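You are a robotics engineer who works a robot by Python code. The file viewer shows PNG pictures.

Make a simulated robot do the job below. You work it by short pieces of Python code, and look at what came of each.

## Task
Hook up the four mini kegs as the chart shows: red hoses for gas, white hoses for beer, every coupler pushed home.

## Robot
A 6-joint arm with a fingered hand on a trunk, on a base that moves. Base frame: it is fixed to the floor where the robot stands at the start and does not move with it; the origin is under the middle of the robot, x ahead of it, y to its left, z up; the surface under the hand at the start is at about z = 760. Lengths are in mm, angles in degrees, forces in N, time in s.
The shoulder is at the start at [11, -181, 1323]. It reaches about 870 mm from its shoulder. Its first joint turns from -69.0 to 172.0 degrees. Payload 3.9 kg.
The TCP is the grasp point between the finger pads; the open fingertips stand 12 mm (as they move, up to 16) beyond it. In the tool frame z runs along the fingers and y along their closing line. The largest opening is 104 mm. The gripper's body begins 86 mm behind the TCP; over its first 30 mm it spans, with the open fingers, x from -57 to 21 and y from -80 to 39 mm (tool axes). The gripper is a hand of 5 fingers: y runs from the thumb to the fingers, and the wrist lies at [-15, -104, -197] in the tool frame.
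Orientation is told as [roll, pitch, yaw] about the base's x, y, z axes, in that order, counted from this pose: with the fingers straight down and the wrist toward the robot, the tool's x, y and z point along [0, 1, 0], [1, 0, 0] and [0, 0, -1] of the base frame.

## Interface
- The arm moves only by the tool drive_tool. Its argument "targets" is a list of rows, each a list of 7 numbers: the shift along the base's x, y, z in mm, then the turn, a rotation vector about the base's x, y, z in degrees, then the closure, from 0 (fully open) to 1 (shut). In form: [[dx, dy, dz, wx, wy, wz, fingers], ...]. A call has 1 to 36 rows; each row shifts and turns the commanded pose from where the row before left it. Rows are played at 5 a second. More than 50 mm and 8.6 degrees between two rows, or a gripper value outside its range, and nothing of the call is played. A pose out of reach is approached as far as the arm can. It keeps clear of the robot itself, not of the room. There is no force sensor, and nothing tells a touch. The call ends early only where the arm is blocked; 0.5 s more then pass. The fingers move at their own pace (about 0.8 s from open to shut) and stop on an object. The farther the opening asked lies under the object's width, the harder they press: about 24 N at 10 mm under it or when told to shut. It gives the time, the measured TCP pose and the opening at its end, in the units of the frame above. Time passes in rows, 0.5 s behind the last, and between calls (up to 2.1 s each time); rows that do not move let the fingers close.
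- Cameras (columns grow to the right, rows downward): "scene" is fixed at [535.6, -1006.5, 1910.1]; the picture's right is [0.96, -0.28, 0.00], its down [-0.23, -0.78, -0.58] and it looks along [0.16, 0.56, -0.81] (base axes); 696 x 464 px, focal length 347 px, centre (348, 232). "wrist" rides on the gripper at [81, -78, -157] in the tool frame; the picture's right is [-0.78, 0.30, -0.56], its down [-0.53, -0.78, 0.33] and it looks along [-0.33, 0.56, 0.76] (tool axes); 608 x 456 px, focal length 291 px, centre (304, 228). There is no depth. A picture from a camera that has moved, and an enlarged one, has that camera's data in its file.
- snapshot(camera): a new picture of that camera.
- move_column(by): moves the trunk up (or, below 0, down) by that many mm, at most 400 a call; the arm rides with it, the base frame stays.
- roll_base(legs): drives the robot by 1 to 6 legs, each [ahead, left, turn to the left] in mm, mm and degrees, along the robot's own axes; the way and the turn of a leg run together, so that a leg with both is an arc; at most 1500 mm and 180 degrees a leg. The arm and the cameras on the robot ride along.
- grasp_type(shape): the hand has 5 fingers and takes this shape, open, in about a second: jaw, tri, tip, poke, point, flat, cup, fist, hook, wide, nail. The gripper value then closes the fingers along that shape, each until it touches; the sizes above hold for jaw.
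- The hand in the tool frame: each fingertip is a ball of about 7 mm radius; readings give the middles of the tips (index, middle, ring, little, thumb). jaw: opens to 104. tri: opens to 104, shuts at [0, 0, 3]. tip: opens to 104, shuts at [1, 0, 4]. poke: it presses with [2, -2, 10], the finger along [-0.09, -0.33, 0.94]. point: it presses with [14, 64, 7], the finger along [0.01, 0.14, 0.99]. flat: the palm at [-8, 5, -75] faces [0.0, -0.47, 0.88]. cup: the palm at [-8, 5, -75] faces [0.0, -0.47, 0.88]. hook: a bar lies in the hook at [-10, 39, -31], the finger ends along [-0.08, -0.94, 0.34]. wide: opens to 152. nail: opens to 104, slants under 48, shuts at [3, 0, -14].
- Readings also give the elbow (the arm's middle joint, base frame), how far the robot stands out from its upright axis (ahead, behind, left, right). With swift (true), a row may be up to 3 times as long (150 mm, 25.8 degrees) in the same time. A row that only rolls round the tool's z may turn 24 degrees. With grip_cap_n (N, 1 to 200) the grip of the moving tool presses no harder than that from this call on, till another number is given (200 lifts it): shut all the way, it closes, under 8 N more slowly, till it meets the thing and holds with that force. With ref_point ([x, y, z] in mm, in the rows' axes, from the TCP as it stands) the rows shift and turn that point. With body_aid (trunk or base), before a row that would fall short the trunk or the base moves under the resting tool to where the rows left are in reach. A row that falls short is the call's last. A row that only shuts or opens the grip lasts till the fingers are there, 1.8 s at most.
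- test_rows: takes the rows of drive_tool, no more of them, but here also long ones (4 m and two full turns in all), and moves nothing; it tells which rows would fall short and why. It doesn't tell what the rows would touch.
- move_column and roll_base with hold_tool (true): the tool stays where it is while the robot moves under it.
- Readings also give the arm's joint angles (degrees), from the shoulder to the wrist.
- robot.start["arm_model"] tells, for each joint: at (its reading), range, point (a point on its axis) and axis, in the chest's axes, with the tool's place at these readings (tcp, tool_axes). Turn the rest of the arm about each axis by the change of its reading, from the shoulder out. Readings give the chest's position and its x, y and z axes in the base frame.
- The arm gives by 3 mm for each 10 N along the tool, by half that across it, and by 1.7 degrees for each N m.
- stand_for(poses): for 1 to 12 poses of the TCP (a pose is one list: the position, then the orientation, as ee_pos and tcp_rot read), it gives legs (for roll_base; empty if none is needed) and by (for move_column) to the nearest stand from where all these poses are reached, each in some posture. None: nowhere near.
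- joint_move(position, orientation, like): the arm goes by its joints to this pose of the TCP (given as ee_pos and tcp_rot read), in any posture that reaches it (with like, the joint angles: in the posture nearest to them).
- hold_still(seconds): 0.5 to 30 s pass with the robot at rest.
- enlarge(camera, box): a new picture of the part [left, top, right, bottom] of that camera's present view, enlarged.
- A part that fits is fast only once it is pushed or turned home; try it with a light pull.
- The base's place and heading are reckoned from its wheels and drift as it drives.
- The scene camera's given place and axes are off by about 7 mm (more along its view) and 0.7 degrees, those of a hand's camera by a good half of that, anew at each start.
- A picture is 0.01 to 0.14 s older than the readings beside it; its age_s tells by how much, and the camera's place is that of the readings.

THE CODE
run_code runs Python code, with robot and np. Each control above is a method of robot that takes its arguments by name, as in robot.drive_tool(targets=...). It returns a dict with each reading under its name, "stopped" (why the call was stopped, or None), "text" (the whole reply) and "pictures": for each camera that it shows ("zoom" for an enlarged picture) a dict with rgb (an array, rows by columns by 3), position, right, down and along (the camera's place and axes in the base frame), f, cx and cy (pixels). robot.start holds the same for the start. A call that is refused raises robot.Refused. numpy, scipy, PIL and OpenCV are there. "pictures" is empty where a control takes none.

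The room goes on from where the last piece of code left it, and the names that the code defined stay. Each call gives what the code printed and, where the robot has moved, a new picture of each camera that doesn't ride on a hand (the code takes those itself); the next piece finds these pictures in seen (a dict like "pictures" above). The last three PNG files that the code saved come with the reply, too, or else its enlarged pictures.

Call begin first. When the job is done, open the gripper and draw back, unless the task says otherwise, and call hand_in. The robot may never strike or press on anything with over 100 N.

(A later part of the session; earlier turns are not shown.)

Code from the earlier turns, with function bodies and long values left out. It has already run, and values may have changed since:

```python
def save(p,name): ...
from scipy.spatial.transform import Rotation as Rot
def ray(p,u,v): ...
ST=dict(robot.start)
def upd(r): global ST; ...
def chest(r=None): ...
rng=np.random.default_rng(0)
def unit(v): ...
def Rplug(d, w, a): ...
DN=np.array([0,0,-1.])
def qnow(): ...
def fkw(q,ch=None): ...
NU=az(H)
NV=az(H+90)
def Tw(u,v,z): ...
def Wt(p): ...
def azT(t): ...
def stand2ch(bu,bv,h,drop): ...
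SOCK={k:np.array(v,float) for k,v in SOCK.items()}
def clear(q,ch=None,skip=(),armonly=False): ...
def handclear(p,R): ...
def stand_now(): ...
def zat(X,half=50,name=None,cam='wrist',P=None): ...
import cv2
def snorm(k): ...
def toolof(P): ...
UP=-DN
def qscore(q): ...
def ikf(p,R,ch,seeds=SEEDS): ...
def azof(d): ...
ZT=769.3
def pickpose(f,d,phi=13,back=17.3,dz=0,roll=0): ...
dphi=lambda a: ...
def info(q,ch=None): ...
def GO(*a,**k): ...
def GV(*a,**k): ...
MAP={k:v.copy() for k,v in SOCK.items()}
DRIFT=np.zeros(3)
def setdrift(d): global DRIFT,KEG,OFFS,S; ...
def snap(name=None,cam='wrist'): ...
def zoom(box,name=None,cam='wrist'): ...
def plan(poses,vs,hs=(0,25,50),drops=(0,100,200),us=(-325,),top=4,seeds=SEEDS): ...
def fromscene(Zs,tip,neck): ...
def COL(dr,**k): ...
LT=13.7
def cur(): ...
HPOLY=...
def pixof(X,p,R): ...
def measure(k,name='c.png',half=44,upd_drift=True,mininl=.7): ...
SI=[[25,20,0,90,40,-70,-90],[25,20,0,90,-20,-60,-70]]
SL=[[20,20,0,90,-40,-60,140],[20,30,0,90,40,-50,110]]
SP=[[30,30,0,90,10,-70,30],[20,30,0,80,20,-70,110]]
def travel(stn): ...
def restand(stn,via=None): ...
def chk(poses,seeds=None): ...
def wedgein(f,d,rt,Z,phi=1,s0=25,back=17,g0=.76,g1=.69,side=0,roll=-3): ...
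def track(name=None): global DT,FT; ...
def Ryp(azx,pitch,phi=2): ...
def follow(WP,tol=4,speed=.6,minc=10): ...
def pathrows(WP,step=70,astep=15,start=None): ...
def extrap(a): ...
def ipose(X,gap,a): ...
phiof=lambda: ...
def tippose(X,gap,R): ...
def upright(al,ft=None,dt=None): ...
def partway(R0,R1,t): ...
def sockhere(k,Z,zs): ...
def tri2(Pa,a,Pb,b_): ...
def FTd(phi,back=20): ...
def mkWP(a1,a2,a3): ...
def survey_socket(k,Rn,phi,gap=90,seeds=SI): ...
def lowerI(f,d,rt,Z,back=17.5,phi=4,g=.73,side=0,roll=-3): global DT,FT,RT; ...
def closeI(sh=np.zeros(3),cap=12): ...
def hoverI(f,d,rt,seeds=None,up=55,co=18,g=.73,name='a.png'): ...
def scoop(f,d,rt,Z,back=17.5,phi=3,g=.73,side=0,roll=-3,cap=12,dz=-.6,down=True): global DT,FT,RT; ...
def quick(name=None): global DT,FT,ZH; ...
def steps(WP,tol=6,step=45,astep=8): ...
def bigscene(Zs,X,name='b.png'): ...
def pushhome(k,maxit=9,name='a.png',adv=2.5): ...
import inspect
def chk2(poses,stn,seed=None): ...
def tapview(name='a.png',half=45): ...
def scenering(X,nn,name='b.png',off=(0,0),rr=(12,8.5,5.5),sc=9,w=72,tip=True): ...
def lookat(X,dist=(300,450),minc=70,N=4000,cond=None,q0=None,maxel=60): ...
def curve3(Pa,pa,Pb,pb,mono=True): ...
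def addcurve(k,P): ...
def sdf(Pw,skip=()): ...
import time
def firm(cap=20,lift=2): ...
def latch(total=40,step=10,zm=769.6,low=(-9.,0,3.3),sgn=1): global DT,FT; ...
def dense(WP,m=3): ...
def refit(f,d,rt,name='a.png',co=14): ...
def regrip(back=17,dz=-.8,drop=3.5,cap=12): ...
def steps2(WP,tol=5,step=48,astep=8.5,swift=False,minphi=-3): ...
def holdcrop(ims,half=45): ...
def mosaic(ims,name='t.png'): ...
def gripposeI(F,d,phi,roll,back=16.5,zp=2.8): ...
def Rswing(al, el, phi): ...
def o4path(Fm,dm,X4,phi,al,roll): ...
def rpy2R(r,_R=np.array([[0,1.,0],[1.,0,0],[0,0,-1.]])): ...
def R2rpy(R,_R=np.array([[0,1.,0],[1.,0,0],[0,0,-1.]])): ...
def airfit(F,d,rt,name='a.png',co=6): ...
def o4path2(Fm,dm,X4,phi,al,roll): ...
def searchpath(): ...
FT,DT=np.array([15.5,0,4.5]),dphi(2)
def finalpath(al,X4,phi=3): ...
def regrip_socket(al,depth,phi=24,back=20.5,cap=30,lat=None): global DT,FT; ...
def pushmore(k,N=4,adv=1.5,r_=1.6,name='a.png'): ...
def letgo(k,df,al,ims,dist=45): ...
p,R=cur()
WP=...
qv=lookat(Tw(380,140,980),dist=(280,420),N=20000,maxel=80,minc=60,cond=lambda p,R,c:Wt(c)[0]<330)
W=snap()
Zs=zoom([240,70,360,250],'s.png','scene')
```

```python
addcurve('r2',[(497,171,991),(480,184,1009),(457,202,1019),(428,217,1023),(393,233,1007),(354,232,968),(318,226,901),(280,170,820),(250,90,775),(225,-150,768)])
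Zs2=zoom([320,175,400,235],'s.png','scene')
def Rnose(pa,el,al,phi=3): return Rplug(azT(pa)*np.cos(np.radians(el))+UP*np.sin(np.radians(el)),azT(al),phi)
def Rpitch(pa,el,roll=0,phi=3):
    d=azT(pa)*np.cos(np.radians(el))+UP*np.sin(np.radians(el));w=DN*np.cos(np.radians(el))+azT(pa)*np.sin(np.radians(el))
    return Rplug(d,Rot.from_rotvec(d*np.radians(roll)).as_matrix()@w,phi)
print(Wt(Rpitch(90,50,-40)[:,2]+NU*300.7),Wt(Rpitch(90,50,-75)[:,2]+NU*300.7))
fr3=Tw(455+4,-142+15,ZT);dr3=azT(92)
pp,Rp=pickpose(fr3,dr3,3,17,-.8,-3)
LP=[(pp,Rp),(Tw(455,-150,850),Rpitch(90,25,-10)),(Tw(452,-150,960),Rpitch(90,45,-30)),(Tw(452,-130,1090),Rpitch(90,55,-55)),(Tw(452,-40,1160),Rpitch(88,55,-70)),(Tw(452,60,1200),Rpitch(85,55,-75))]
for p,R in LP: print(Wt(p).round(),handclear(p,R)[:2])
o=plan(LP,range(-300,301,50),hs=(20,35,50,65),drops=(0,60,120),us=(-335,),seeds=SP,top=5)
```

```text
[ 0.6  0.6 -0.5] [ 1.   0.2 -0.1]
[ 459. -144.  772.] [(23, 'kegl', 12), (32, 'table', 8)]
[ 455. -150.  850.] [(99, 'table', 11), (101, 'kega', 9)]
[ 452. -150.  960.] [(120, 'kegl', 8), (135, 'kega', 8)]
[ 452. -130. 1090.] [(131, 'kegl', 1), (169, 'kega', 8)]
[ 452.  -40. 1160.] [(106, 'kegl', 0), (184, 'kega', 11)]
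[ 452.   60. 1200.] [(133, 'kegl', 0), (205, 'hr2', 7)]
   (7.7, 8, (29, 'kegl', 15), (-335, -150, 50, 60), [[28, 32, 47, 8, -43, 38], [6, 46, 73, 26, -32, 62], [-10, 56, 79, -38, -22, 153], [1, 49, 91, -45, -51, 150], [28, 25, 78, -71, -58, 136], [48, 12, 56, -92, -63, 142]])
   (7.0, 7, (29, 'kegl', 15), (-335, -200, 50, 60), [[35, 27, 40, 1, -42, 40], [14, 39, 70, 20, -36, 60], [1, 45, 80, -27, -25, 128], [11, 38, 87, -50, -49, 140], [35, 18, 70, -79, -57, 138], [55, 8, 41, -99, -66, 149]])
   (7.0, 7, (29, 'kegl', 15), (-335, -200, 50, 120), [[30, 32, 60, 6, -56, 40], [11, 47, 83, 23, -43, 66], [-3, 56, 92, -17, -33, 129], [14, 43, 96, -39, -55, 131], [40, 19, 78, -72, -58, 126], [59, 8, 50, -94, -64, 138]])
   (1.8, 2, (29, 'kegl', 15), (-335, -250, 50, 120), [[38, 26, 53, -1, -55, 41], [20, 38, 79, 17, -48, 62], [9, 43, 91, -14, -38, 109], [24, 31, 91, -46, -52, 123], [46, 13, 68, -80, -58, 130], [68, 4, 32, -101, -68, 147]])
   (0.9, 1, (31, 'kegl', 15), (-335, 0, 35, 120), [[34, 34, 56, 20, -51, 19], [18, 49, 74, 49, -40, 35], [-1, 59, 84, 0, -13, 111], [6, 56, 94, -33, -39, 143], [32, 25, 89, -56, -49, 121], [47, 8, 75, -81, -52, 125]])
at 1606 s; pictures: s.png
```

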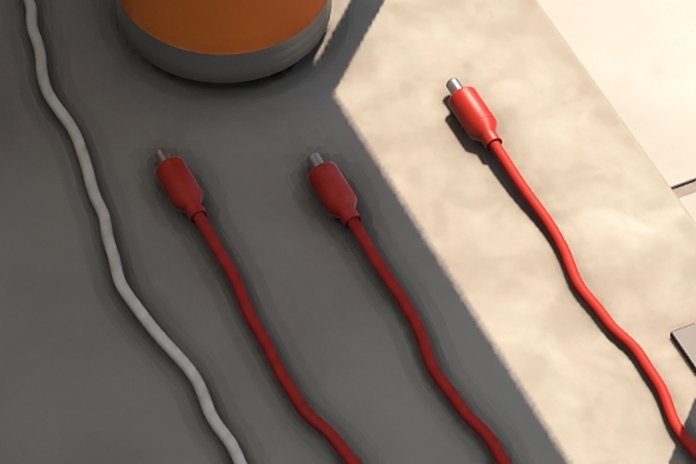

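```python
def liftplan(start,pts,ch,q0,N=45,beam=2,Rend=None,minc=28,free=False):
    # pts: list of (position, ideal plug direction)
    B=[(0.,[start],q0)]
    for j,(p,di) in enumerate(pts):
        C=[]
        for c0,path,q in B:
            Rl=path[-1][1];dt=DT if DT[0]>.9 else dphi(3)
            Ra=Rl if (free or di is None) else Rot.align_vectors([di],[Rl@dt])[0].as_matrix()@Rl
            for i in range(N):
                Rb=Ra if Rend is None else partway(Ra,Rend,rng.uniform(0,min(1,1.3/(len(pts)-j))))
                R=Rot.from_rotvec(Rb@rng.normal(0,1,3)*np.radians(14)+Rb[:,0]*rng.normal(0,np.radians(16))).as_matrix()@Rb if i else Rb
                c=0
                if not free and di is not None:
                    e=R.T@di;dz=e[2]-dt[2];c=(e[1]/.55)**2+(max(0,-dz)/.2)**2+(max(0,dz)/.3)**2
                    if c>2.5: continue
                q2=ikf(p,R,ch,[q])
                if q2 is None: continue
                s=min(qscore(q2),qscore((q+q2)/2),(-q2[5]-18)*1.2)
                if s<6: continue
                c+=(max(0,24-s)/9)**2+(np.abs(q2-q)[[4,6]].max()/70)**2
                if Rend is not None: c+=(np.degrees(Rot.from_matrix(R@Rend.T).magnitude())/(30+45*(len(pts)-1-j)))**2
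                C.append((c0+c,path+[(p,R)],q2))
        C.sort(key=lambda a:a[0]);B=[]
        for c_ in C[:25]:
            if clear(c_[2],ch)[0]>=minc: B.append(c_)
            if len(B)>=beam: break
        if not B: return None
    return B[0]
def dirv(a,el): return azT(a)*np.cos(np.radians(el))+UP*np.sin(np.radians(el))
PTS=[(Tw(455,-150,840),dirv(90,18)),(Tw(452,-155,920),dirv(90,36)),(Tw(452,-150,1010),dirv(90,47)),(Tw(452,-125,1100),dirv(90,53)),(Tw(452,-60,1160),dirv(90,55))]
t0=time.time()
for stn in ((-335,-150,50,60),(-335,-250,60,90),(-335,-50,45,100)):
    ch=stand2ch(*stn);q0=ikf(pp,Rp,ch,SP)
    if q0 is None: print(stn,None);continue
    r_=liftplan((pp,Rp),PTS,ch,q0,Rend=Rnose(75,55,0))
    print(stn,np.round(q0),round(qscore(q0)),clear(q0,ch),None if r_ is None else round(r_[0],1),round(time.time()-t0))
    if r_: chk2(r_[1][1:],stn,seed=q0)
```

```text
(-335, -150, 50, 60) [ 28.  32.   0.  47.   8. -43.  38.] 22 (23, 'kegl', 12) 18.4 6
   [ 455. -150.  840.] (array([ 17.,  51.,   0.,  55.,  83., -37.,  25.]), 25, (161, 'table', 17), [(66, 'table', 11)])
   [ 452. -155.  920.] (array([ 15.,  61.,   0.,  56., 108., -44.,  10.]), 29, (210, 'table', 17), [(108, 'kega', 9)])
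   [ 452. -150. 1010.] (array([ 15.,  67.,   0.,  55., 131., -48.,   3.]), 23, (227, 'sign', 16), [(127, 'kega', 9)])
   [ 452. -125. 1100.] (array([ 33.,  66.,   0.,  50., 122., -64.,  11.]), 24, (194, 'sign', 17), [(143, 'sign', 5)])
   [ 452.  -60. 1160.] (array([ 20.,  69.,   0.,  70., 143., -33.,   6.]), 17, (231, 'sign', 17), [(148, 'kega', 11)])
(-335, -250, 60, 90) [ 24.  37.   0.  55.   7. -51.  50.] 30 (23, 'kegl', 12) 27.4 17
   [ 455. -150.  840.] (array([  4.,  54.,   0.,  76.,  37., -45.,  90.]), 33, (126, 'kegl', 15), [(77, 'table', 11)])
   [ 452. -155.  920.] (array([ -2.,  73.,   0.,  69., 109., -33.,  50.]), 12, (218, 'sign', 17), [(113, 'kega', 9)])
   [ 452. -150. 1010.] (array([ 38.,  66.,   0.,  42., 102., -74.,  19.]), 17, (159, 'sign', 17), [(113, 'kega', 9)])
   [ 452. -125. 1100.] (array([ 42.,  68.,   0.,  44., 114., -73.,  18.]), 19, (153, 'sign', 17), [(132, 'sign', 5)])
   [ 452.  -60. 1160.] (array([ 44.,  64.,   0.,  77.,  69., -78.,  88.]), 26, (204, 'sign', 17), [(153, 'sign', 15)])
(-335, -50, 45, 100) [ 21.  41.   0.  60.  21. -48.  32.] 35 (23, 'kegl', 12) 21.1 25
   [ 455. -150.  840.] (array([  4.,  58.,   0.,  74.,  53., -36.,  57.]), 24, (119, 'kegl', 15), [(82, 'table', 11)])
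   [ 452. -155.  920.] (array([ 15.,  67.,   0.,  54., 115., -50.,  12.]), 23, (209, 'table', 17), [(111, 'kega', 9)])
   [ 452. -150. 1010.] (array([ 16.,  71.,   0.,  48., 143., -55.,   6.]), 17, (222, 'table', 17), [(131, 'kega', 9)])
   [ 452. -125. 1100.] (array([ 35.,  69.,   0.,  44., 132., -69.,  20.]), 19, (214, 'sign', 17), [(139, 'kega', 16)])
   [ 452.  -60. 1160.] (array([ 41.,  67.,   0.,  55., 124., -64.,  25.]), 23, (198, 'sign', 17), [(145, 'sign', 5)])
at 1606 s; pictures: none, as the robot has not moved
```

```python
src=inspect.getsource(liftplan).replace("free=False):","free=False,q5max=15):").replace("if s<6: continue","if s<6 or q2[4]>q5max: continue").replace("np.radians(14)","np.radians(17)")
exec(src);LIFT_SRC=src
t0=time.time()
for stn in ((-335,-150,50,60),(-335,-250,60,90),(-335,-200,50,120)):
    ch=stand2ch(*stn);q0=ikf(pp,Rp,ch,SP)
    r_=liftplan((pp,Rp),PTS,ch,q0,Rend=Rnose(75,55,0),N=90)
    print(stn,np.round(q0),round(qscore(q0)),clear(q0,ch),None if r_ is None else round(r_[0],1),round(time.time()-t0))
    if r_:
        chk2(r_[1][1:],stn,seed=q0);print('   ',[(round(azof(R@dphi(3))),round(np.degrees(np.arcsin((R@dphi(3))[2]))),round(azof(R[:,2])),round(np.degrees(np.arcsin(R[2,2])))) for p,R in r_[1][1:]])
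```

```text
(-335, -150, 50, 60) [ 28.  32.   0.  47.   8. -43.  38.] 22 (23, 'kegl', 12) None 10
(-335, -250, 60, 90) [ 24.  37.   0.  55.   7. -51.  50.] 30 (23, 'kegl', 12) 15.5 24
   [ 455. -150.  840.] (array([  1.,  50.,   0.,  78.,  11., -41.,  96.]), 29, (119, 'kegl', 15), [(85, 'table', 11)])
   [ 452. -155.  920.] (array([-13.,  59.,   0.,  89., -10., -43., 151.]), 17, (153, 'kegl', 16), [(115, 'kegl', 8)])
   [ 452. -150. 1010.] (array([ -4.,  50.,   0.,  89., -43., -58., 156.]), 12, (121, 'kegl', 15), [(116, 'kegl', 7)])
   [ 452. -125. 1100.] (array([  2.,  53.,   0.,  95., -37., -63., 156.]), 12, (113, 'kegl', 15), [(134, 'kegl', 1)])
   [ 452.  -60. 1160.] (array([ 29.,  31.,   0.,  75., -73., -64., 145.]), 23, (29, 'kegl', 15), [(87, 'kegl', 0)])
    [(78, 29, 68, -57), (60, 52, 56, -35), (85, 56, 33, -20), (88, 66, 36, -12), (99, 59, 18, -2)]
(-335, -200, 50, 120) [ 30.  32.   0.  60.   6. -56.  40.] 35 (23, 'kegl', 12) 9.1 37
   [ 455. -150.  840.] (array([  6.,  40.,   0.,  80., -10., -36., 118.]), 24, (89, 'table', 15), [(65, 'table', 11)])
   [ 452. -155.  920.] (array([  0.,  50.,   0.,  92.,  -6., -42., 134.]), 30, (139, 'kegl', 15), [(115, 'kegl', 8)])
   [ 452. -150. 1010.] (array([  1.,  55.,   0., 100., -10., -52., 146.]), 22, (148, 'kegl', 15), [(130, 'kegl', 8)])
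   [ 452. -125. 1100.] (array([ 13.,  43.,   0.,  93., -47., -50., 145.]), 23, (100, 'kegl', 15), [(126, 'kegl', 1)])
   [ 452.  -60. 1160.] (array([ 28.,  32.,   0.,  80., -78., -44., 149.]), 19, (33, 'kegl', 15), [(76, 'kegl', 0)])
    [(66, 47, 55, -40), (57, 56, 55, -31), (54, 64, 48, -23), (102, 62, 35, -9), (117, 50, 29, 2)]
at 1606 s; pictures: none, as the robot has not moved
```

```python
stA=(-335,-200,50,120);stB=(-335,305,35,110)
def liftWP(u,v): return [(Tw(u,v-4,840),Rpitch(66,30,-5)),(Tw(u-2,v-8,920),Rpitch(58,47,-4)),(Tw(u-3,v-4,1010),Rpitch(62,56,-12)),(Tw(452,v+20,1110),Rnose(80,58,22)),(Tw(450,-40,1200),Rnose(75,56,-8))]
LW=liftWP(457,-146);chk2(dense([(pp,Rp)]+LW,2),stA,seed=[30,32,0,60,6,-56,40])
print('hop')
q_=[40,25,0,70,-80,-70,140]
for t in (0,.33,.66,1):
    st_=tuple(np.array(stA)+(np.array(stB)-stA)*[1,t,0,0]);chk2([LW[-1]],st_,seed=q_)
chk2([LW[-1]],stB,seed=q_)
print('insert')
chk2([LW[-1],(Tw(452,130,1230),Rnose(70,55,-5)),(Tw(455,290,1258),Rnose(65,55,0)),(Tw(455,240,1190),Rswing(-20,45,3))]+finalpath(-40,SOCK['o3']),stB,seed=q_)
```

```text
[ 459. -144.  772.] (array([ 30.,  32.,   0.,  60.,   6., -56.,  40.]), 35, (29, 'kegl', 15), [(23, 'kegl', 12)])
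   [ 458. -147.  806.] (array([ 22.,  36.,   0.,  72.,   7., -56.,  65.]), 44, (57, 'kegl', 15), [(52, 'kegl', 12)])
   [ 457. -150.  840.] (array([ 15.,  39.,   0.,  81.,   3., -54.,  91.]), 42, (80, 'kegl', 15), [(84, 'kegl', 12)])
   [ 456. -152.  880.] (array([ 10.,  44.,   0.,  88.,   3., -53., 105.]), 41, (98, 'kegl', 15), [(108, 'kegl', 7)])
   [ 455. -154.  920.] (array([  6.,  48.,   0.,  93.,   0., -53., 119.]), 41, (119, 'kegl', 15), [(112, 'kegl', 7)])
   [ 454. -152.  965.] (array([  5.,  52.,   0.,  97.,  -2., -54., 127.]), 33, (137, 'kegl', 15), [(127, 'kegl', 8)])
   [ 454. -150. 1010.] (array([  4.,  56.,   0., 100.,  -5., -55., 133.]), 24, (144, 'kegl', 15), [(131, 'kegl', 8)])
   [ 453. -138. 1060.] (array([ 16.,  40.,   0.,  97., -31., -63., 127.]), 41, (92, 'kegl', 15), [(125, 'kegl', 7)])
   [ 452. -126. 1110.] (array([ 26.,  30.,   0.,  88., -58., -65., 130.]), 38, (46, 'kegl', 15), [(98, 'kegl', 0)])
   [ 451.  -83. 1155.] (array([ 41.,  20.,   0.,  73., -79., -69., 132.]), 25, (30, 'kegl', 15), [(91, 'kegl', 0)])
   [ 450.  -40. 1200.] (array([ 56.,  14.,   0.,  51., -98., -78., 140.]), 16, (41, 'kegl', 15), [(102, 'kegl', 0)])
hop
   [ 450.  -40. 1200.] (array([ 56.,  14.,   0.,  51., -98., -78., 140.]), 16, (41, 'kegl', 15), [(102, 'kegl', 0)])
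   [ 450.  -40. 1200.] (array([ 35.,  35.,   0.,  80., -74., -78., 131.]), 35, (40, 'kegl', 13), [(102, 'kegl', 0)])
   [ 450.  -40. 1200.] None
   [ 450.  -40. 1200.] None
   [ 450.  -40. 1200.] (array([ -2.,  74.,   0.,  83., -38., -72., 165.]), 3, (46, 'kegl', 15), [(102, 'kegl', 0)])
insert
   [ 450.  -40. 1200.] (array([ -2.,  74.,   0.,  83., -38., -72., 165.]), 3, (46, 'kegl', 15), [(102, 'kegl', 0)])
   [ 452.  130. 1230.] (array([ 36.,  35.,   0.,  84., -62., -66., 125.]), 43, (116, 'hr2', 15), [(174, 'hr2', 1)])
   [ 455.  290. 1258.] (array([ 54.,  11.,   0.,  72., -79., -66., 116.]), 13, (36, 'kegs', 9), [(161, 'hw1', 0)])
   [ 455.  240. 1190.] (array([ 44.,  19.,   0.,  63., -99., -68., 137.]), 23, (39, 'kegs', 12), [(105, 'kegs', 0)])
   [ 458.  224. 1150.] (array([  44.,   20.,    0.,   53., -108.,  -73.,  131.]), 25, (49, 'kegs', 12), [(88, 'hr2', 2)])
   [ 468.  224. 1120.] (array([  34.,   26.,    0.,   63., -109.,  -54.,   99.]), 34, (23, 'hr2', 15), [(60, 'hr2', 7)])
   [ 481.  227. 1075.] (array([ 29.,  27.,   0.,  69., -91., -36.,  52.]), 24, (29, 'hr2', 15), [(28, 'hr2', 7)])
   [ 494.  227. 1015.] (array([ 31.,  23.,   0.,  72., -48., -34., -22.]), 22, (57, 'kegs', 13), [(3, 'hr2', 7)])
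   [494. 227. 967.] (array([ 29.,  22.,   0.,  65., -61., -29.,  -7.]), 17, (40, 'hr2', 15), [(5, 'man', 15)])
at 1606 s; pictures: none, as the robot has not moved
```

```python
travel(stA)
fr3,dr3=fromscene(Zs2,(160,150),(199,216))
fr3,dr3,Z=hoverI(fr3,dr3,4.0,seeds=[[30,32,0,60,6,-56,40]],g=.73,up=50)
```

```text
t 1608.5 pos [661.2, 372.3, 1335.1] rot [18.2, -42.1, 13.4] gap 30.7 q [46.5, 27.9, 0.0, 104.4, 8.6, -71.2, 28.6] base [-73.1, 244.5, 43.6] stop None
stand (-332, -209, 50.9, 0.0) None
stand (-332, -209, 50.9, 120.0) None
scene plug [ 467.2 -110.9  769.3] 90.4 54
q[35, 33, 0, 63, 5, -64, 40] T[467, -138, 821] det -1.00 d[1, 93, -36] z[5, 5, -100] cl(22, 'kegl', 12)
t 1618.5 pos [780.9, -24.0, 821.1] rot [3.1, -3.1, 8.9] gap 29.1 q [34.6, 32.4, 0.0, 63.6, 5.1, -64.2, 40.7] base [-1.6, -211.0, 59.0] stop None
plug [ 480.3 -118.3  769.3] 92.5 score 0.68 tool [11.7  8.6 53.1]
at 1619 s; pictures: scene, a.png
```

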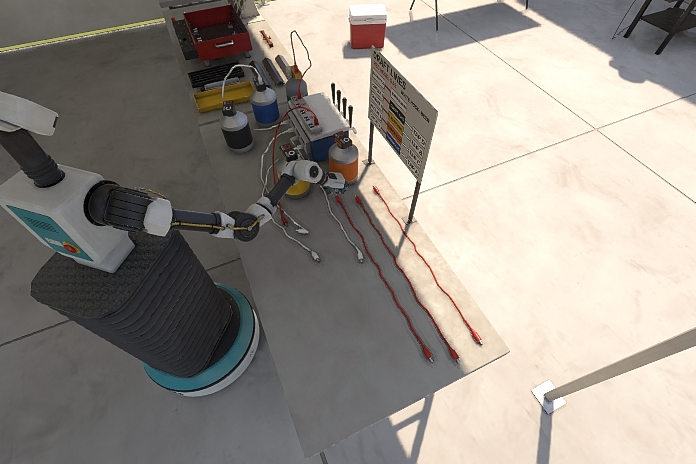

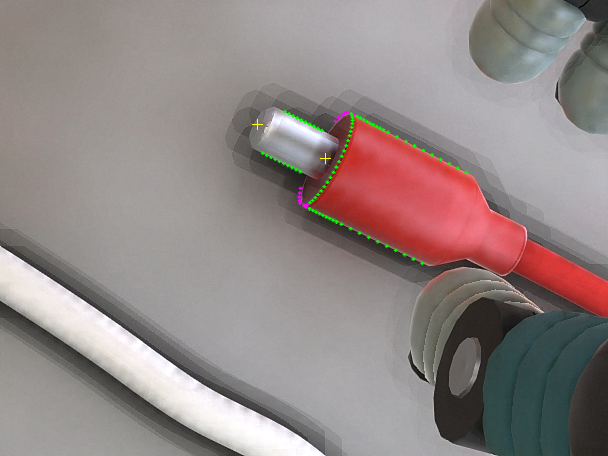

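```python
setdrift(DRIFT+NU*13+NV*(-7.4));print(clear(qnow()))
pp,Rp=pickpose(fr3,dr3,3,17,-.8,-3);chk([(pp+[0,0,20],Rp),(pp,Rp)])
scoop(fr3,dr3,4.0,Z,g=.74,dz=-1.0,back=17)
```

```text
(7, 'kegl', 12)
   (array([ 38.,  31.,   0.,  53.,   5., -56.,  37.]), 28, (33, 'kegl', 15), [(15, 'kegl', 12), (51, 'kega', 15)])
   (array([ 39.,  30.,   0.,  48.,   4., -52.,  37.]), 23, (19, 'kegl', 15), [(16, 'kegl', 12), (32, 'table', 8)])
plug [ 479.7 -118.9  769.1] 92.7 score 0.71 tool [15.4 -0.3  6.8]
  fine [ 0.3  0.1 -2.7] [0.1 0.3 0.1]
z 772.1 want 772.1069143020794
gaps [12.3, 12.2, 12.3, 12.3, 12.3]
t1626.3 quick F [14.8  0.3  5.3] phi 3.9 yaw 0.4 pinch [0.  0.2 4.3] score 0.68 gap 12.3
at 1626 s; pictures: scene, a.png, b.png
```

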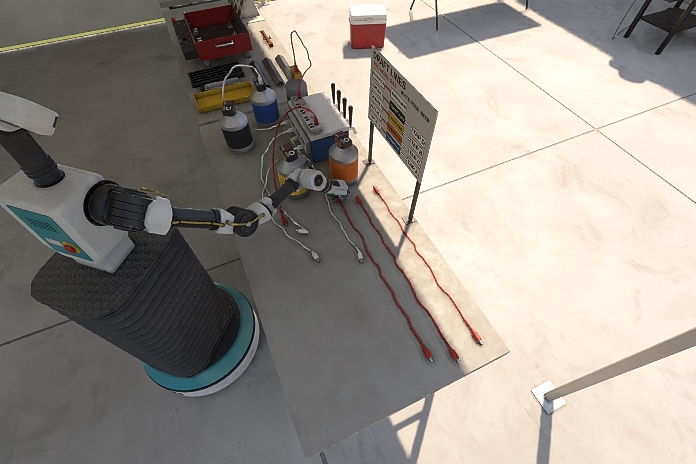

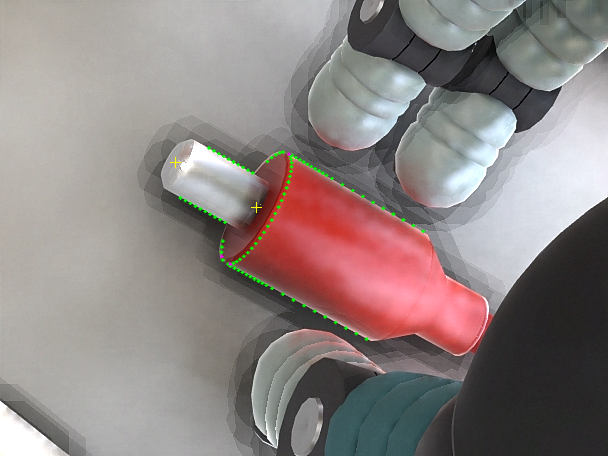

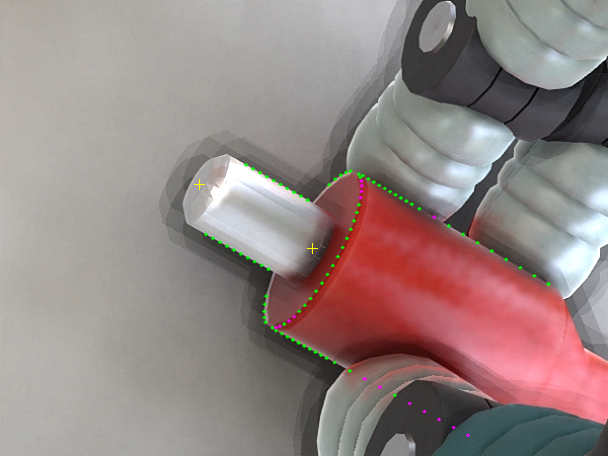

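```python
print(DRIFT@NU,DRIFT@NV)
LW=[(Tw(476,-140,840),Rpitch(66,30,-5)),(Tw(470,-145,920),Rpitch(58,47,-4)),(Tw(466,-140,1010),Rpitch(62,56,-12)),(Tw(462,-115,1120),Rnose(80,58,22)),(Tw(458,-40,1215),Rnose(75,56,-5))]
chk(dense([cur()]+LW,2))
ok=steps2(LW,step=32,astep=7.5,minphi=-5);Zs=zoom([280,90,480,380],'s.png','scene')
```

```text
17.410385578048153 8.228094854830934
   (array([ 38.,  30.,   0.,  49.,   5., -53.,  37.]), 24, (22, 'kegl', 15), [(16, 'kegl', 12), (36, 'table', 8)])
   (array([ 29.,  34.,   0.,  64.,   6., -54.,  61.]), 39, (46, 'kegl', 15), [(38, 'kegl', 12), (65, 'table', 8)])
   (array([ 21.,  37.,   0.,  74.,   2., -53.,  88.]), 41, (60, 'kegl', 15), [(68, 'kegl', 12), (84, 'table', 11)])
   (array([ 16.,  40.,   0.,  82.,   1., -53., 100.]), 41, (85, 'kegl', 15), [(94, 'kegl', 7), (105, 'kega', 9)])
   (array([ 12.,  44.,   0.,  88.,  -1., -53., 114.]), 41, (106, 'kegl', 15), [(99, 'kegl', 8), (114, 'kega', 9)])
   (array([ 11.,  47.,   0.,  93.,  -3., -54., 120.]), 42, (116, 'kegl', 15), [(113, 'kegl', 7), (131, 'kega', 8)])
   (array([ 11.,  50.,   0.,  96.,  -6., -55., 125.]), 37, (123, 'kegl', 15), [(115, 'kegl', 8), (142, 'kega', 9)])
   (array([ 22.,  37.,   0.,  93., -33., -62., 124.]), 44, (80, 'kegl', 15), [(115, 'kegl', 1), (155, 'kega', 8)])
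   (array([ 31.,  28.,   0.,  84., -60., -63., 129.]), 37, (44, 'kegl', 15), [(98, 'kegl', 1), (174, 'kega', 8)])
   (array([ 44.,  19.,   0.,  70., -79., -68., 131.]), 25, (46, 'kegl', 15), [(106, 'kegl', 0), (198, 'kega', 8)])
   (array([ 59.,  14.,   0.,  50., -96., -76., 138.]), 16, (63, 'kegl', 15), [(124, 'kegl', 0), (222, 'hr2', 0)])
t1628.0 quick F [14.4  0.6  6.1] phi 8.7 yaw 1.8 pinch [0.  0.1 3.9] score 0.66 gap 12.2
t1629.1 quick F [13.9  0.7  6.2] phi 6.0 yaw 0.6 pinch [0.  0.5 4.7] score 0.62 gap 12.2
t1630.8 quick F [14.1  0.7  6. ] phi 4.6 yaw 0.1 pinch [0.  0.6 4.9] score 0.67 gap 12.2
t1632.4 quick F [14.5  0.   5.2] phi 3.7 yaw 1.3 pinch [ 0.  -0.3  4.2] score 0.69 gap 11.0
t1633.8 quick F [14.5  0.2  5.5] phi 2.6 yaw 1.5 pinch [ 0.  -0.2  4.8] score 0.63 gap 10.9
at 1634 s; pictures: scene, t.png, s.png
```

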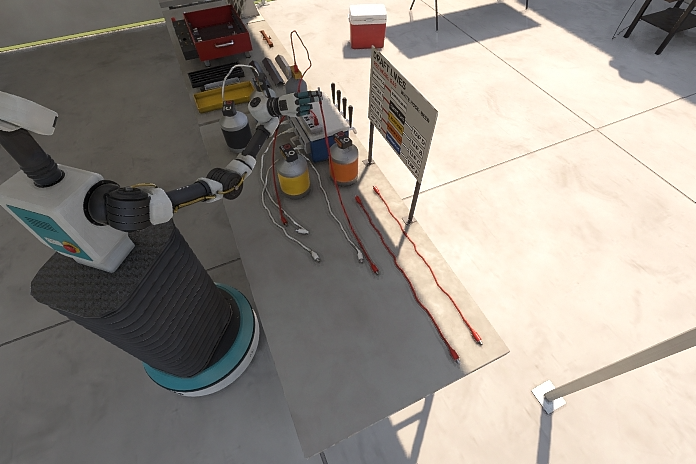

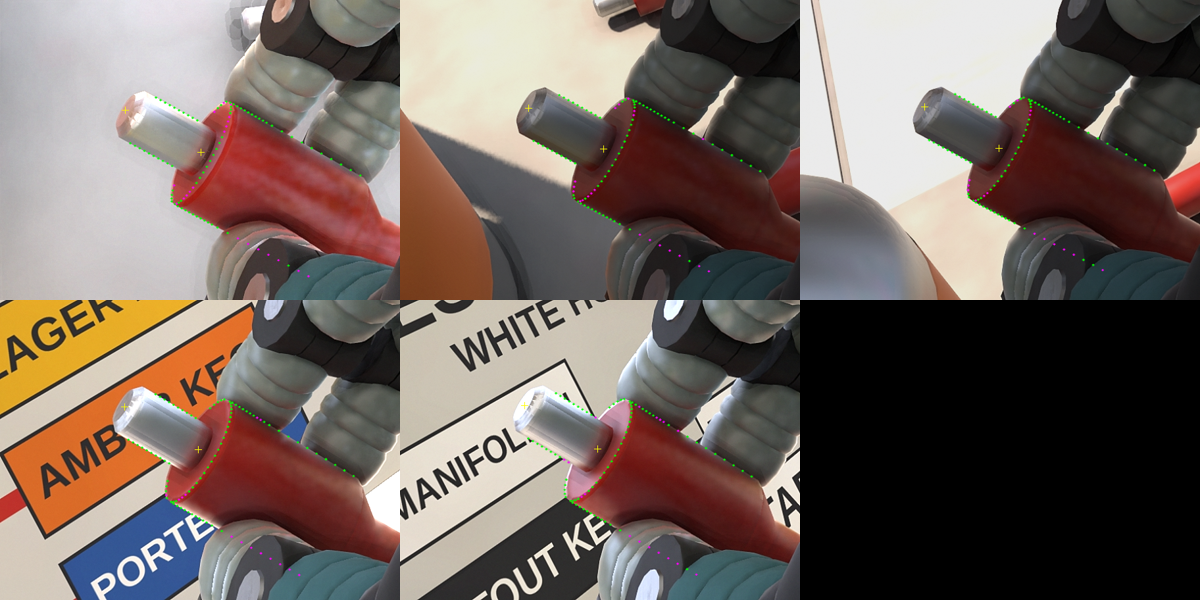

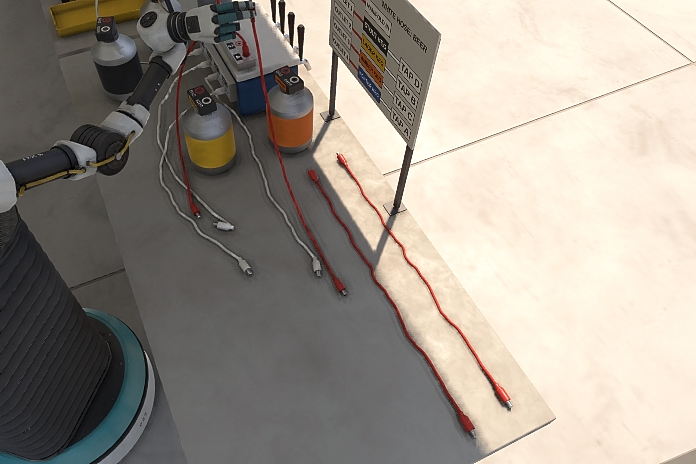

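```python
restand((-335,40,42,115));quick('b.png')
WP=[(Tw(458,50,1230),Rnose(72,52,-5)),(Tw(458,140,1240),Rnose(72,50,-5))];chk(WP)
ok=steps2(WP,step=25,astep=7,minphi=-5)
restand(stB);quick('b.png');print(stand_now(),Wt(cur()[0]));Zs=zoom([250,50,420,300],'s.png','scene')
```

```text
at new stand (array([ 36.,  33.,   0.,  82., -69., -69., 129.]), 39, (62, 'kegl', 30))
stand (-335, 43, 42.1, 120.0) None
t1640.9 quick F [14.  -0.1  5.7] phi 3.4 yaw 2.0 pinch [ 0.  -0.6  4.9] score 0.66 gap 10.6
   (array([ 49.,  20.,   0.,  71., -84., -67., 124.]), 25, (91, 'kegl', 12), [(165, 'kegl', 0), (187, 'hr2', 0)])
   (array([ 58.,  10.,   0.,  57., -96., -69., 128.]), 11, (122, 'hr2', 15), [(180, 'hr2', 1), (186, 'kegs', 0)])
t1642.8 quick F [13.6  0.   5.7] phi 3.6 yaw 1.8 pinch [ 0.  -0.4  4.9] score 0.64 gap 10.6
t1644.4 quick F [13.3 -0.   5.4] phi 3.9 yaw 0.6 pinch [ 0.  -0.2  4.5] score 0.58 gap 11.3
at new stand (array([ 37.,  35.,   0.,  82., -66., -62., 123.]), 45, (121, 'hr2', 32))
stand (-338, 306, 35.0, 120.0) None
t1651.8 quick F [14.1  1.   6.5] phi -0.9 yaw -0.8 pinch [0.  1.2 6.7] score 0.58 gap 10.7
(-338, 306, 35.0, 120.0) [ 460.2  149.9 1240. ]
at 1652 s; pictures: scene, t.png, b.png, s.png
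```

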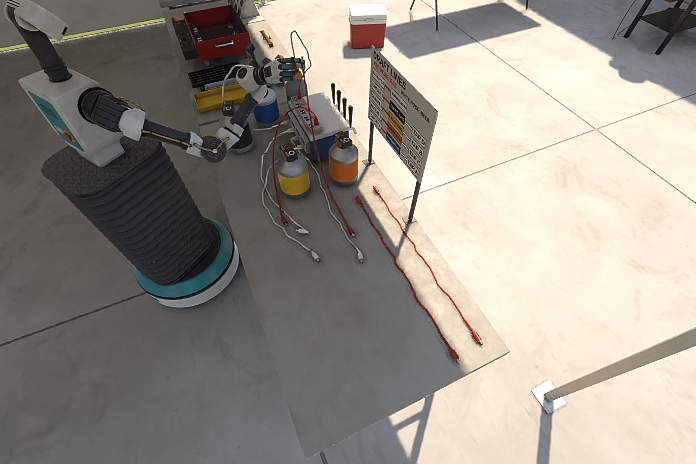

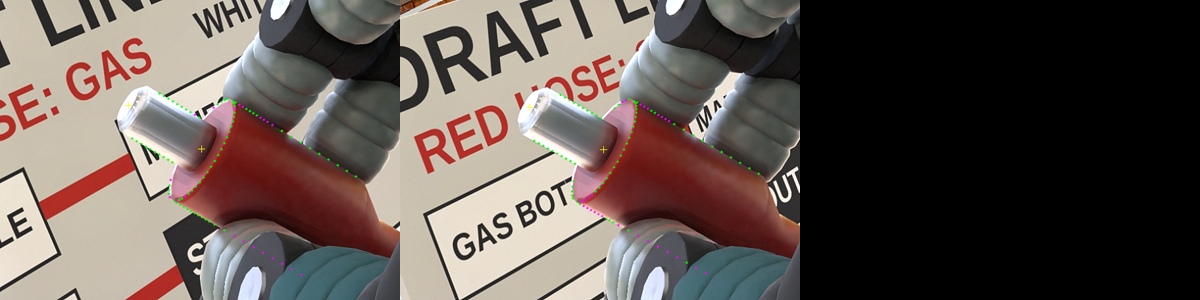

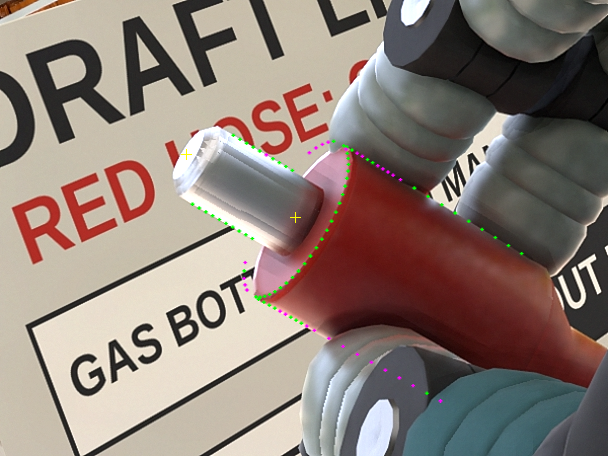

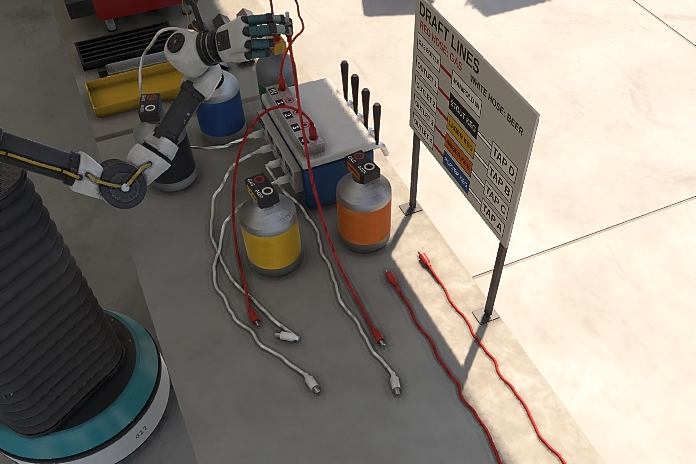

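```python
FT,DT=np.array([13.6,-.1,5.4]),unit([1,.02,.06])
ok=steps2([(Tw(458,235,1248),Rnose(68,52,-3))],step=25,astep=7,minphi=-6)
def sees(X,p,R,marg=25):
    uv,dep=pixof(X,p,R);return dep>80 and 30<uv[0]<578 and 30<uv[1]<426 and cv2.pointPolygonTest(HPOLY,(float(uv[0]),float(uv[1])),True)<-marg
C=[]
for pa in (20,45):
  for el in (45,60):
    for al_ in (-10,10):
      for u_ in (390,420):
        for v_ in (190,230):
          for z_ in (1110,1150):
            R=Rnose(pa,el,al_);p=Tw(u_,v_,z_);s_=[k for k in('o1','o2','o3') if sees(SOCK[k],p,R)]
            if 'o3' in s_ or len(s_)>=2:
                q_=ikf(p,R,chest(),[qnow()])
                if q_ is not None and qscore(q_)>12: C.append((len(s_),clear(q_)[0],pa,el,al_,u_,v_,z_,s_))
print(sorted(C,reverse=True)[:8])
```

```text
t1653.1 quick F [13.4  0.4  5. ] phi 2.4 yaw 1.7 pinch [0.  0.1 4.4] score 0.65 gap 12.0
[(2, 88, 20, 45, 10, 390, 190, 1110, ['o2', 'o3']), (1, 87, 20, 45, 10, 420, 190, 1150, ['o3']), (1, 85, 20, 45, 10, 420, 190, 1110, ['o3']), (1, 61, 45, 60, 10, 420, 190, 1110, ['o3']), (1, 59, 45, 60, 10, 390, 190, 1110, ['o3']), (1, 51, 45, 45, 10, 390, 190, 1110, ['o3']), (1, 45, 45, 45, 10, 390, 230, 1150, ['o3']), (1, 25, 45, 45, 10, 390, 230, 1110, ['o3'])]
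at 1653 s; pictures: scene, t.png
```

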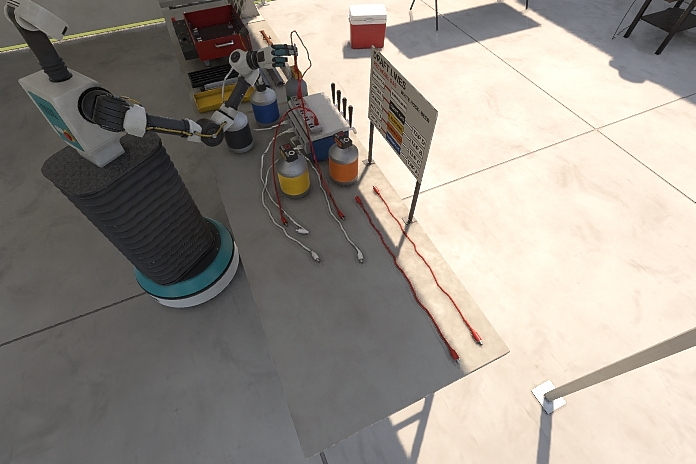

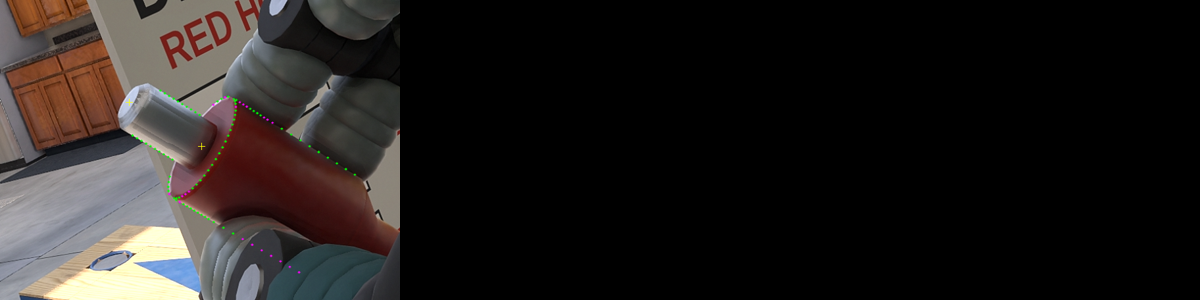

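```python
ok=steps2([(Tw(420,188,1115),Rnose(40,55,10))],step=25,astep=7,minphi=-6)
W=snap();save(W,'w.png')
X,o=measure('o3','c.png',half=30,mininl=.5,upd_drift=False)
oo,dd=ray(o['P'],*o['uv']);Xz=oo+dd*(946-oo[2])/dd[2];print(Wt(X),Wt(Xz),Wt(SOCK['o3']))
```

```text
t1655.2 quick F [12.9  1.   5.9] phi 2.6 yaw 1.8 pinch [0.  0.6 5.4] score 0.67 gap 12.1
socket o3 [766.1 345.  942.3] vs map [-5.  14.8 -3.4] z-based [-7.6 15.1  0. ] inl 1.0 elev 53
[506.6 232.9 942.3] [503.9 233.6 946. ] [509.5 217.6 945.7]
at 1655 s; pictures: scene, t.png, w.png, c.png
```

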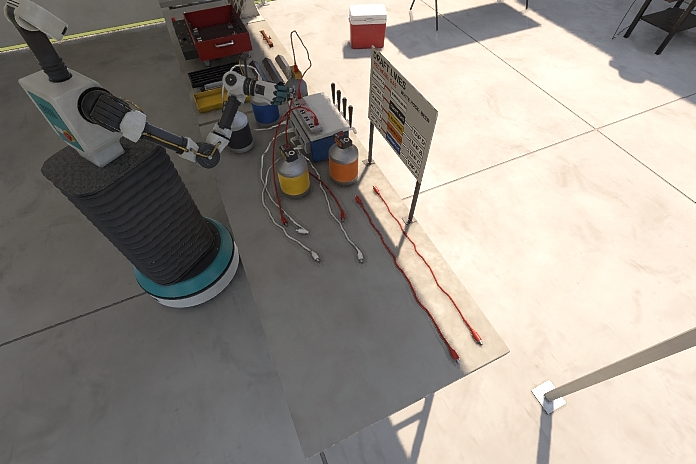

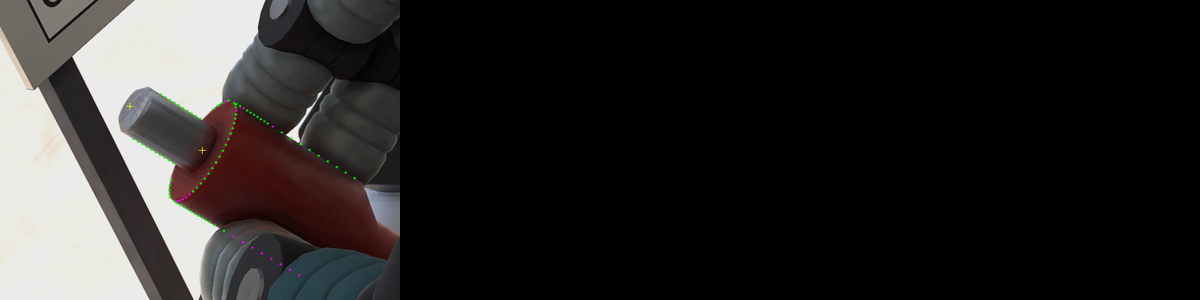

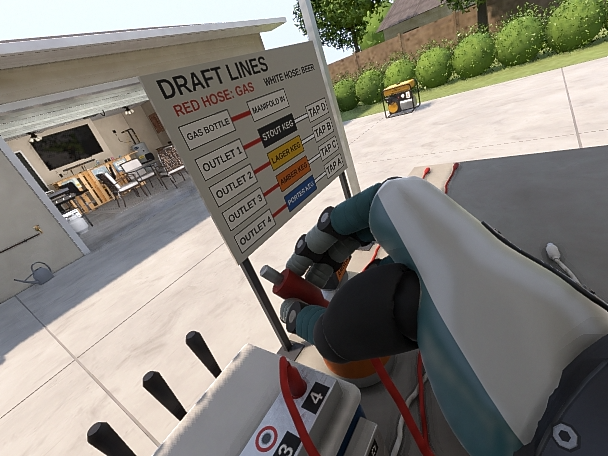

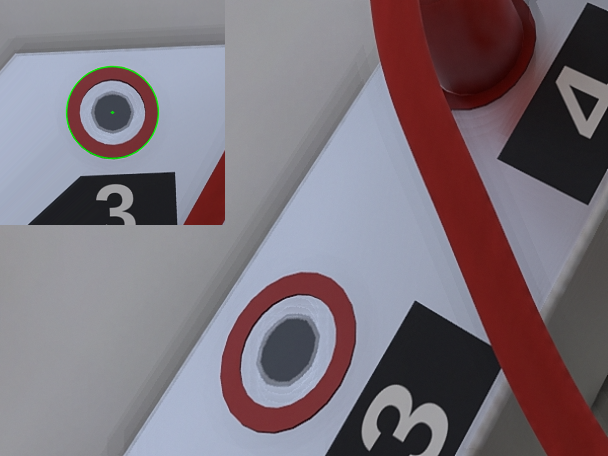

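```python
XS=Tw(504.6,233.4,946.0);d_=XS-MAP['o3'];d_[2]=0;setdrift(d_);n=snorm('o3')
FP=finalpath(-38,XS)
FP=[(FP[0][0]-NV*15,FP[0][1]),(FP[1][0]+[0,0,5],FP[1][1]),(FP[2][0]+NV*20+[0,0,5],FP[2][1]),(FP[3][0]+NV*15+[0,0,-12],FP[3][1])]
chk(FP,seeds=SL)
ok=steps2(FP,step=45,astep=8.4,minphi=-5,tol=6);Zs=zoom([250,80,350,190],'s.png','scene')
```

```text
(array([  44.,   22.,    0.,   55., -105.,  -70.,  131.]), 29, (46, 'hr2', 15), [(80, 'hr2', 1), (91, 'kegs', 0)])
   (array([  36.,   27.,    0.,   63., -107.,  -51.,   99.]), 36, (22, 'hr2', 15), [(64, 'hr2', 7), (77, 'kegs', 0)])
   (array([ 33.,  26.,   0.,  68., -91., -33.,  50.]), 21, (39, 'hr2', 15), [(43, 'hr2', 7), (72, 'kegs', 0)])
   (array([ 33.,  22.,   0.,  70., -49., -31., -23.]), 19, (48, 'kegs', 13), [(16, 'hr2', 7), (41, 'man', 15)])
t1657.0 quick F [12.9  0.6  6.4] phi 3.8 yaw -0.9 pinch [0.  0.8 5.5] score 0.59 gap 10.5
t1660.8 quick F [13.6  1.1  7.6] phi 8.1 yaw 4.0 pinch [0.  0.1 5.6] score 0.65 gap 9.7
t1665.0 quick F [12.9  1.2  8.9] phi 12.5 yaw 3.6 pinch [0.  0.3 6.1] score 0.7 gap 10.2
t1667.9 quick F [13.   1.   9.7] phi 18.3 yaw 3.3 pinch [0.  0.2 5.4] score 0.65 gap 10.3
at 1669 s; pictures: scene, t.png, s.png
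```

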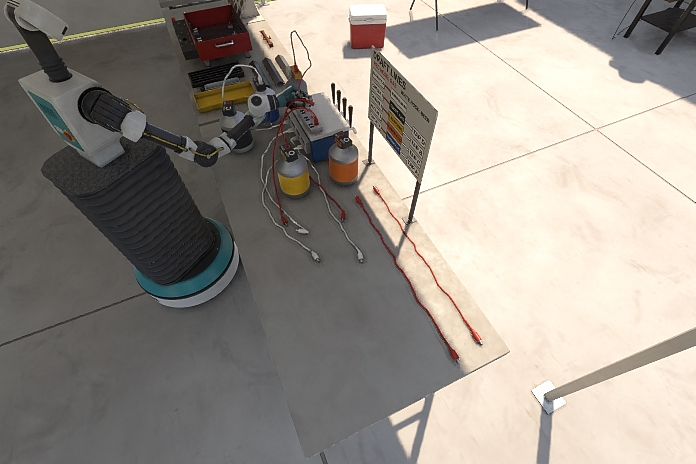

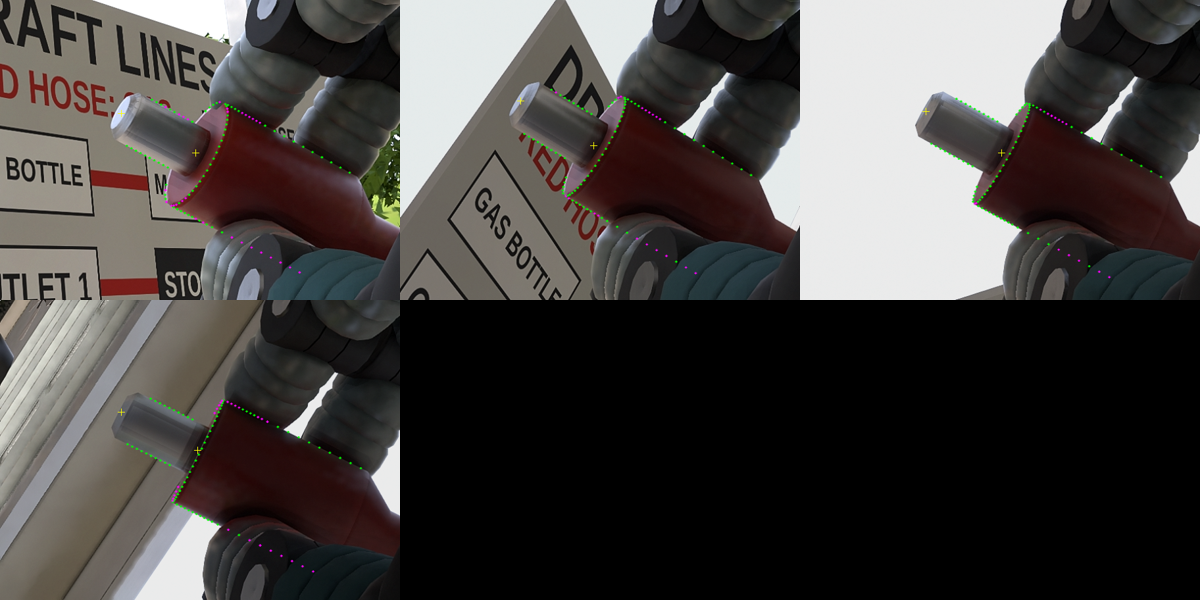

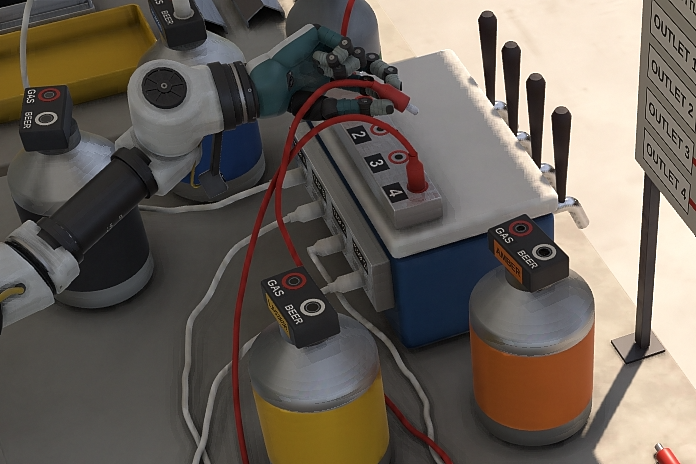

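```python
robot_state=upd(robot.hold_still(seconds=.5));print(ST['finger_gap'],ST['fingertips'])
Z=zat(cur()[0],60,'a.png');Zs=zoom([280,85,335,140],'s.png','scene')
```

```text
8.2 [[8.2, 8.1, 3.2], [-8.9, 13.8, 4.1], [-25.3, -4.6, -66.3], [-36.8, -6.4, -70.5], [1.7, -10.7, 3.4]]
at 1670 s; pictures: scene, a.png, s.png
```

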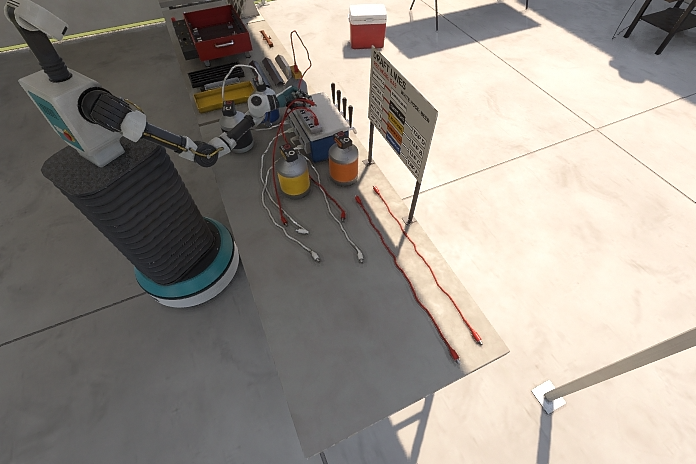

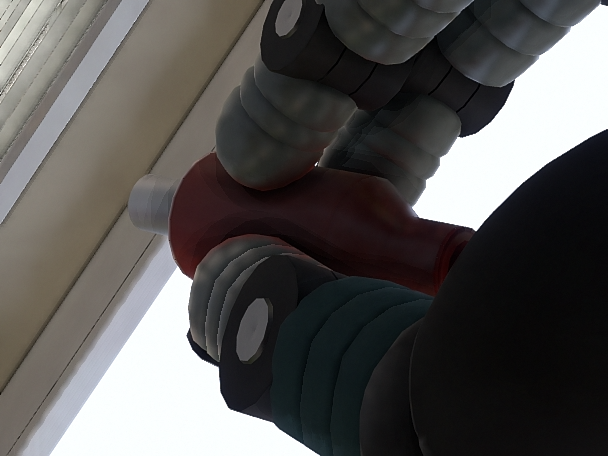

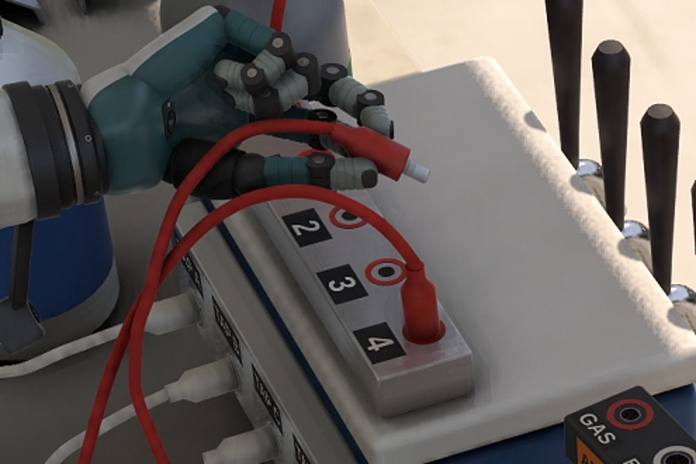

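```python
p,R=toolof(Z)
A_,e1=tri2(Z,(143,203),Zs,(427,177));B_,e2=tri2(Z,(455,258),Zs,(334,130))
print(Wt(A_),e1,Wt(B_),e2,np.linalg.norm(A_-B_));d=unit(A_-B_);print('tool tip',R.T@(A_-p),'neck',R.T@(B_-p),'dt',R.T@d,'world',Wt(d+NU*300.7))
DT=unit(R.T@d);FT=R.T@(A_-p)-DT*LT;print(phiof())
for al in (-70,-55,-40,-25):
    R1=upright(al);print(al,end='');chk2([tippose(XS,30,R1),tippose(XS,-8,R1)],stand_now(),seed=qnow())
sn=stand_now();R1=upright(-45)
o=plan([cur(),tippose(XS,30,R1),tippose(XS,-8,R1)],range(150,401,50),hs=(35,45,55),drops=(120,180,240),us=(-335,),seeds=[qnow()],top=4)
```

```text
[532.9 236.9 994.7] 2.7637242451349566 [ 492.6  260.9 1018.8] 2.2920915057144375 52.745549750880144
tool tip [ 8.9  5.7 35.2] neck [-12.8   0.2 -12.6] dt [0.4 0.1 0.9] world [ 0.8 -0.5 -0.5]
65.53739651488527
-70   [ 501.  239. 1012.] (array([ 72.,  22.,   0.,  41., -10., -77., -13.]), 16, (113, 'kegs', 9), [(39, 'hr2', 8)])
   [501. 239. 974.] (array([ 68.,  22.,   0.,  41.,  -9., -73., -11.]), 16, (94, 'kegs', 9), [(30, 'hr2', 7)])
-55   [ 499.  238. 1012.] (array([ 67.,  25.,   0.,  51.,   3., -79., -28.]), 26, (122, 'kegs', 9), [(33, 'hr2', 8)])
   [499. 238. 974.] (array([ 63.,  25.,   0.,  50.,   4., -75., -27.]), 25, (107, 'kegs', 9), [(18, 'hr2', 7)])
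-40   [ 498.  236. 1012.] (array([ 65.,  29.,   0.,  55.,  16., -80., -42.]), 30, (141, 'kegs', 9), [(27, 'hr2', 8)])
   [498. 236. 974.] (array([ 61.,  29.,   0.,  55.,  17., -76., -42.]), 30, (120, 'hr2', 16), [(11, 'hr2', 7)])
-25   [ 498.  234. 1012.] (array([ 66.,  32.,   0.,  54.,  28., -82., -58.]), 29, (158, 'hr2', 16), [(25, 'hr2', 8)])
   [498. 234. 974.] (array([ 62.,  32.,   0.,  54.,  29., -78., -58.]), 29, (121, 'hr2', 16), [(9, 'hr2', 8)])
   (30.0, 30, (55, 'hr2', 15), (-335, 250, 55, 120), [[11, 46, 81, -40, -49, -2], [37, 60, 76, 36, -81, -15], [31, 59, 76, 36, -76, -13]])
   (28.7, 29, (53, 'kegs', 15), (-335, 150, 55, 120), [[30, 30, 69, -53, -46, -10], [55, 40, 64, 14, -84, -21], [50, 40, 64, 15, -80, -20]])
   (28.4, 28, (54, 'kegs', 15), (-335, 200, 55, 120), [[21, 37, 76, -46, -48, -8], [47, 49, 71, 23, -85, -19], [42, 49, 71, 24, -80, -17]])
   (27.5, 28, (52, 'kegs', 15), (-335, 300, 45, 120), [[21, 36, 78, -43, -40, -12], [52, 44, 68, 24, -84, -29], [47, 44, 68, 25, -79, -28]])
at 1670 s; pictures: none, as the robot has not moved
```

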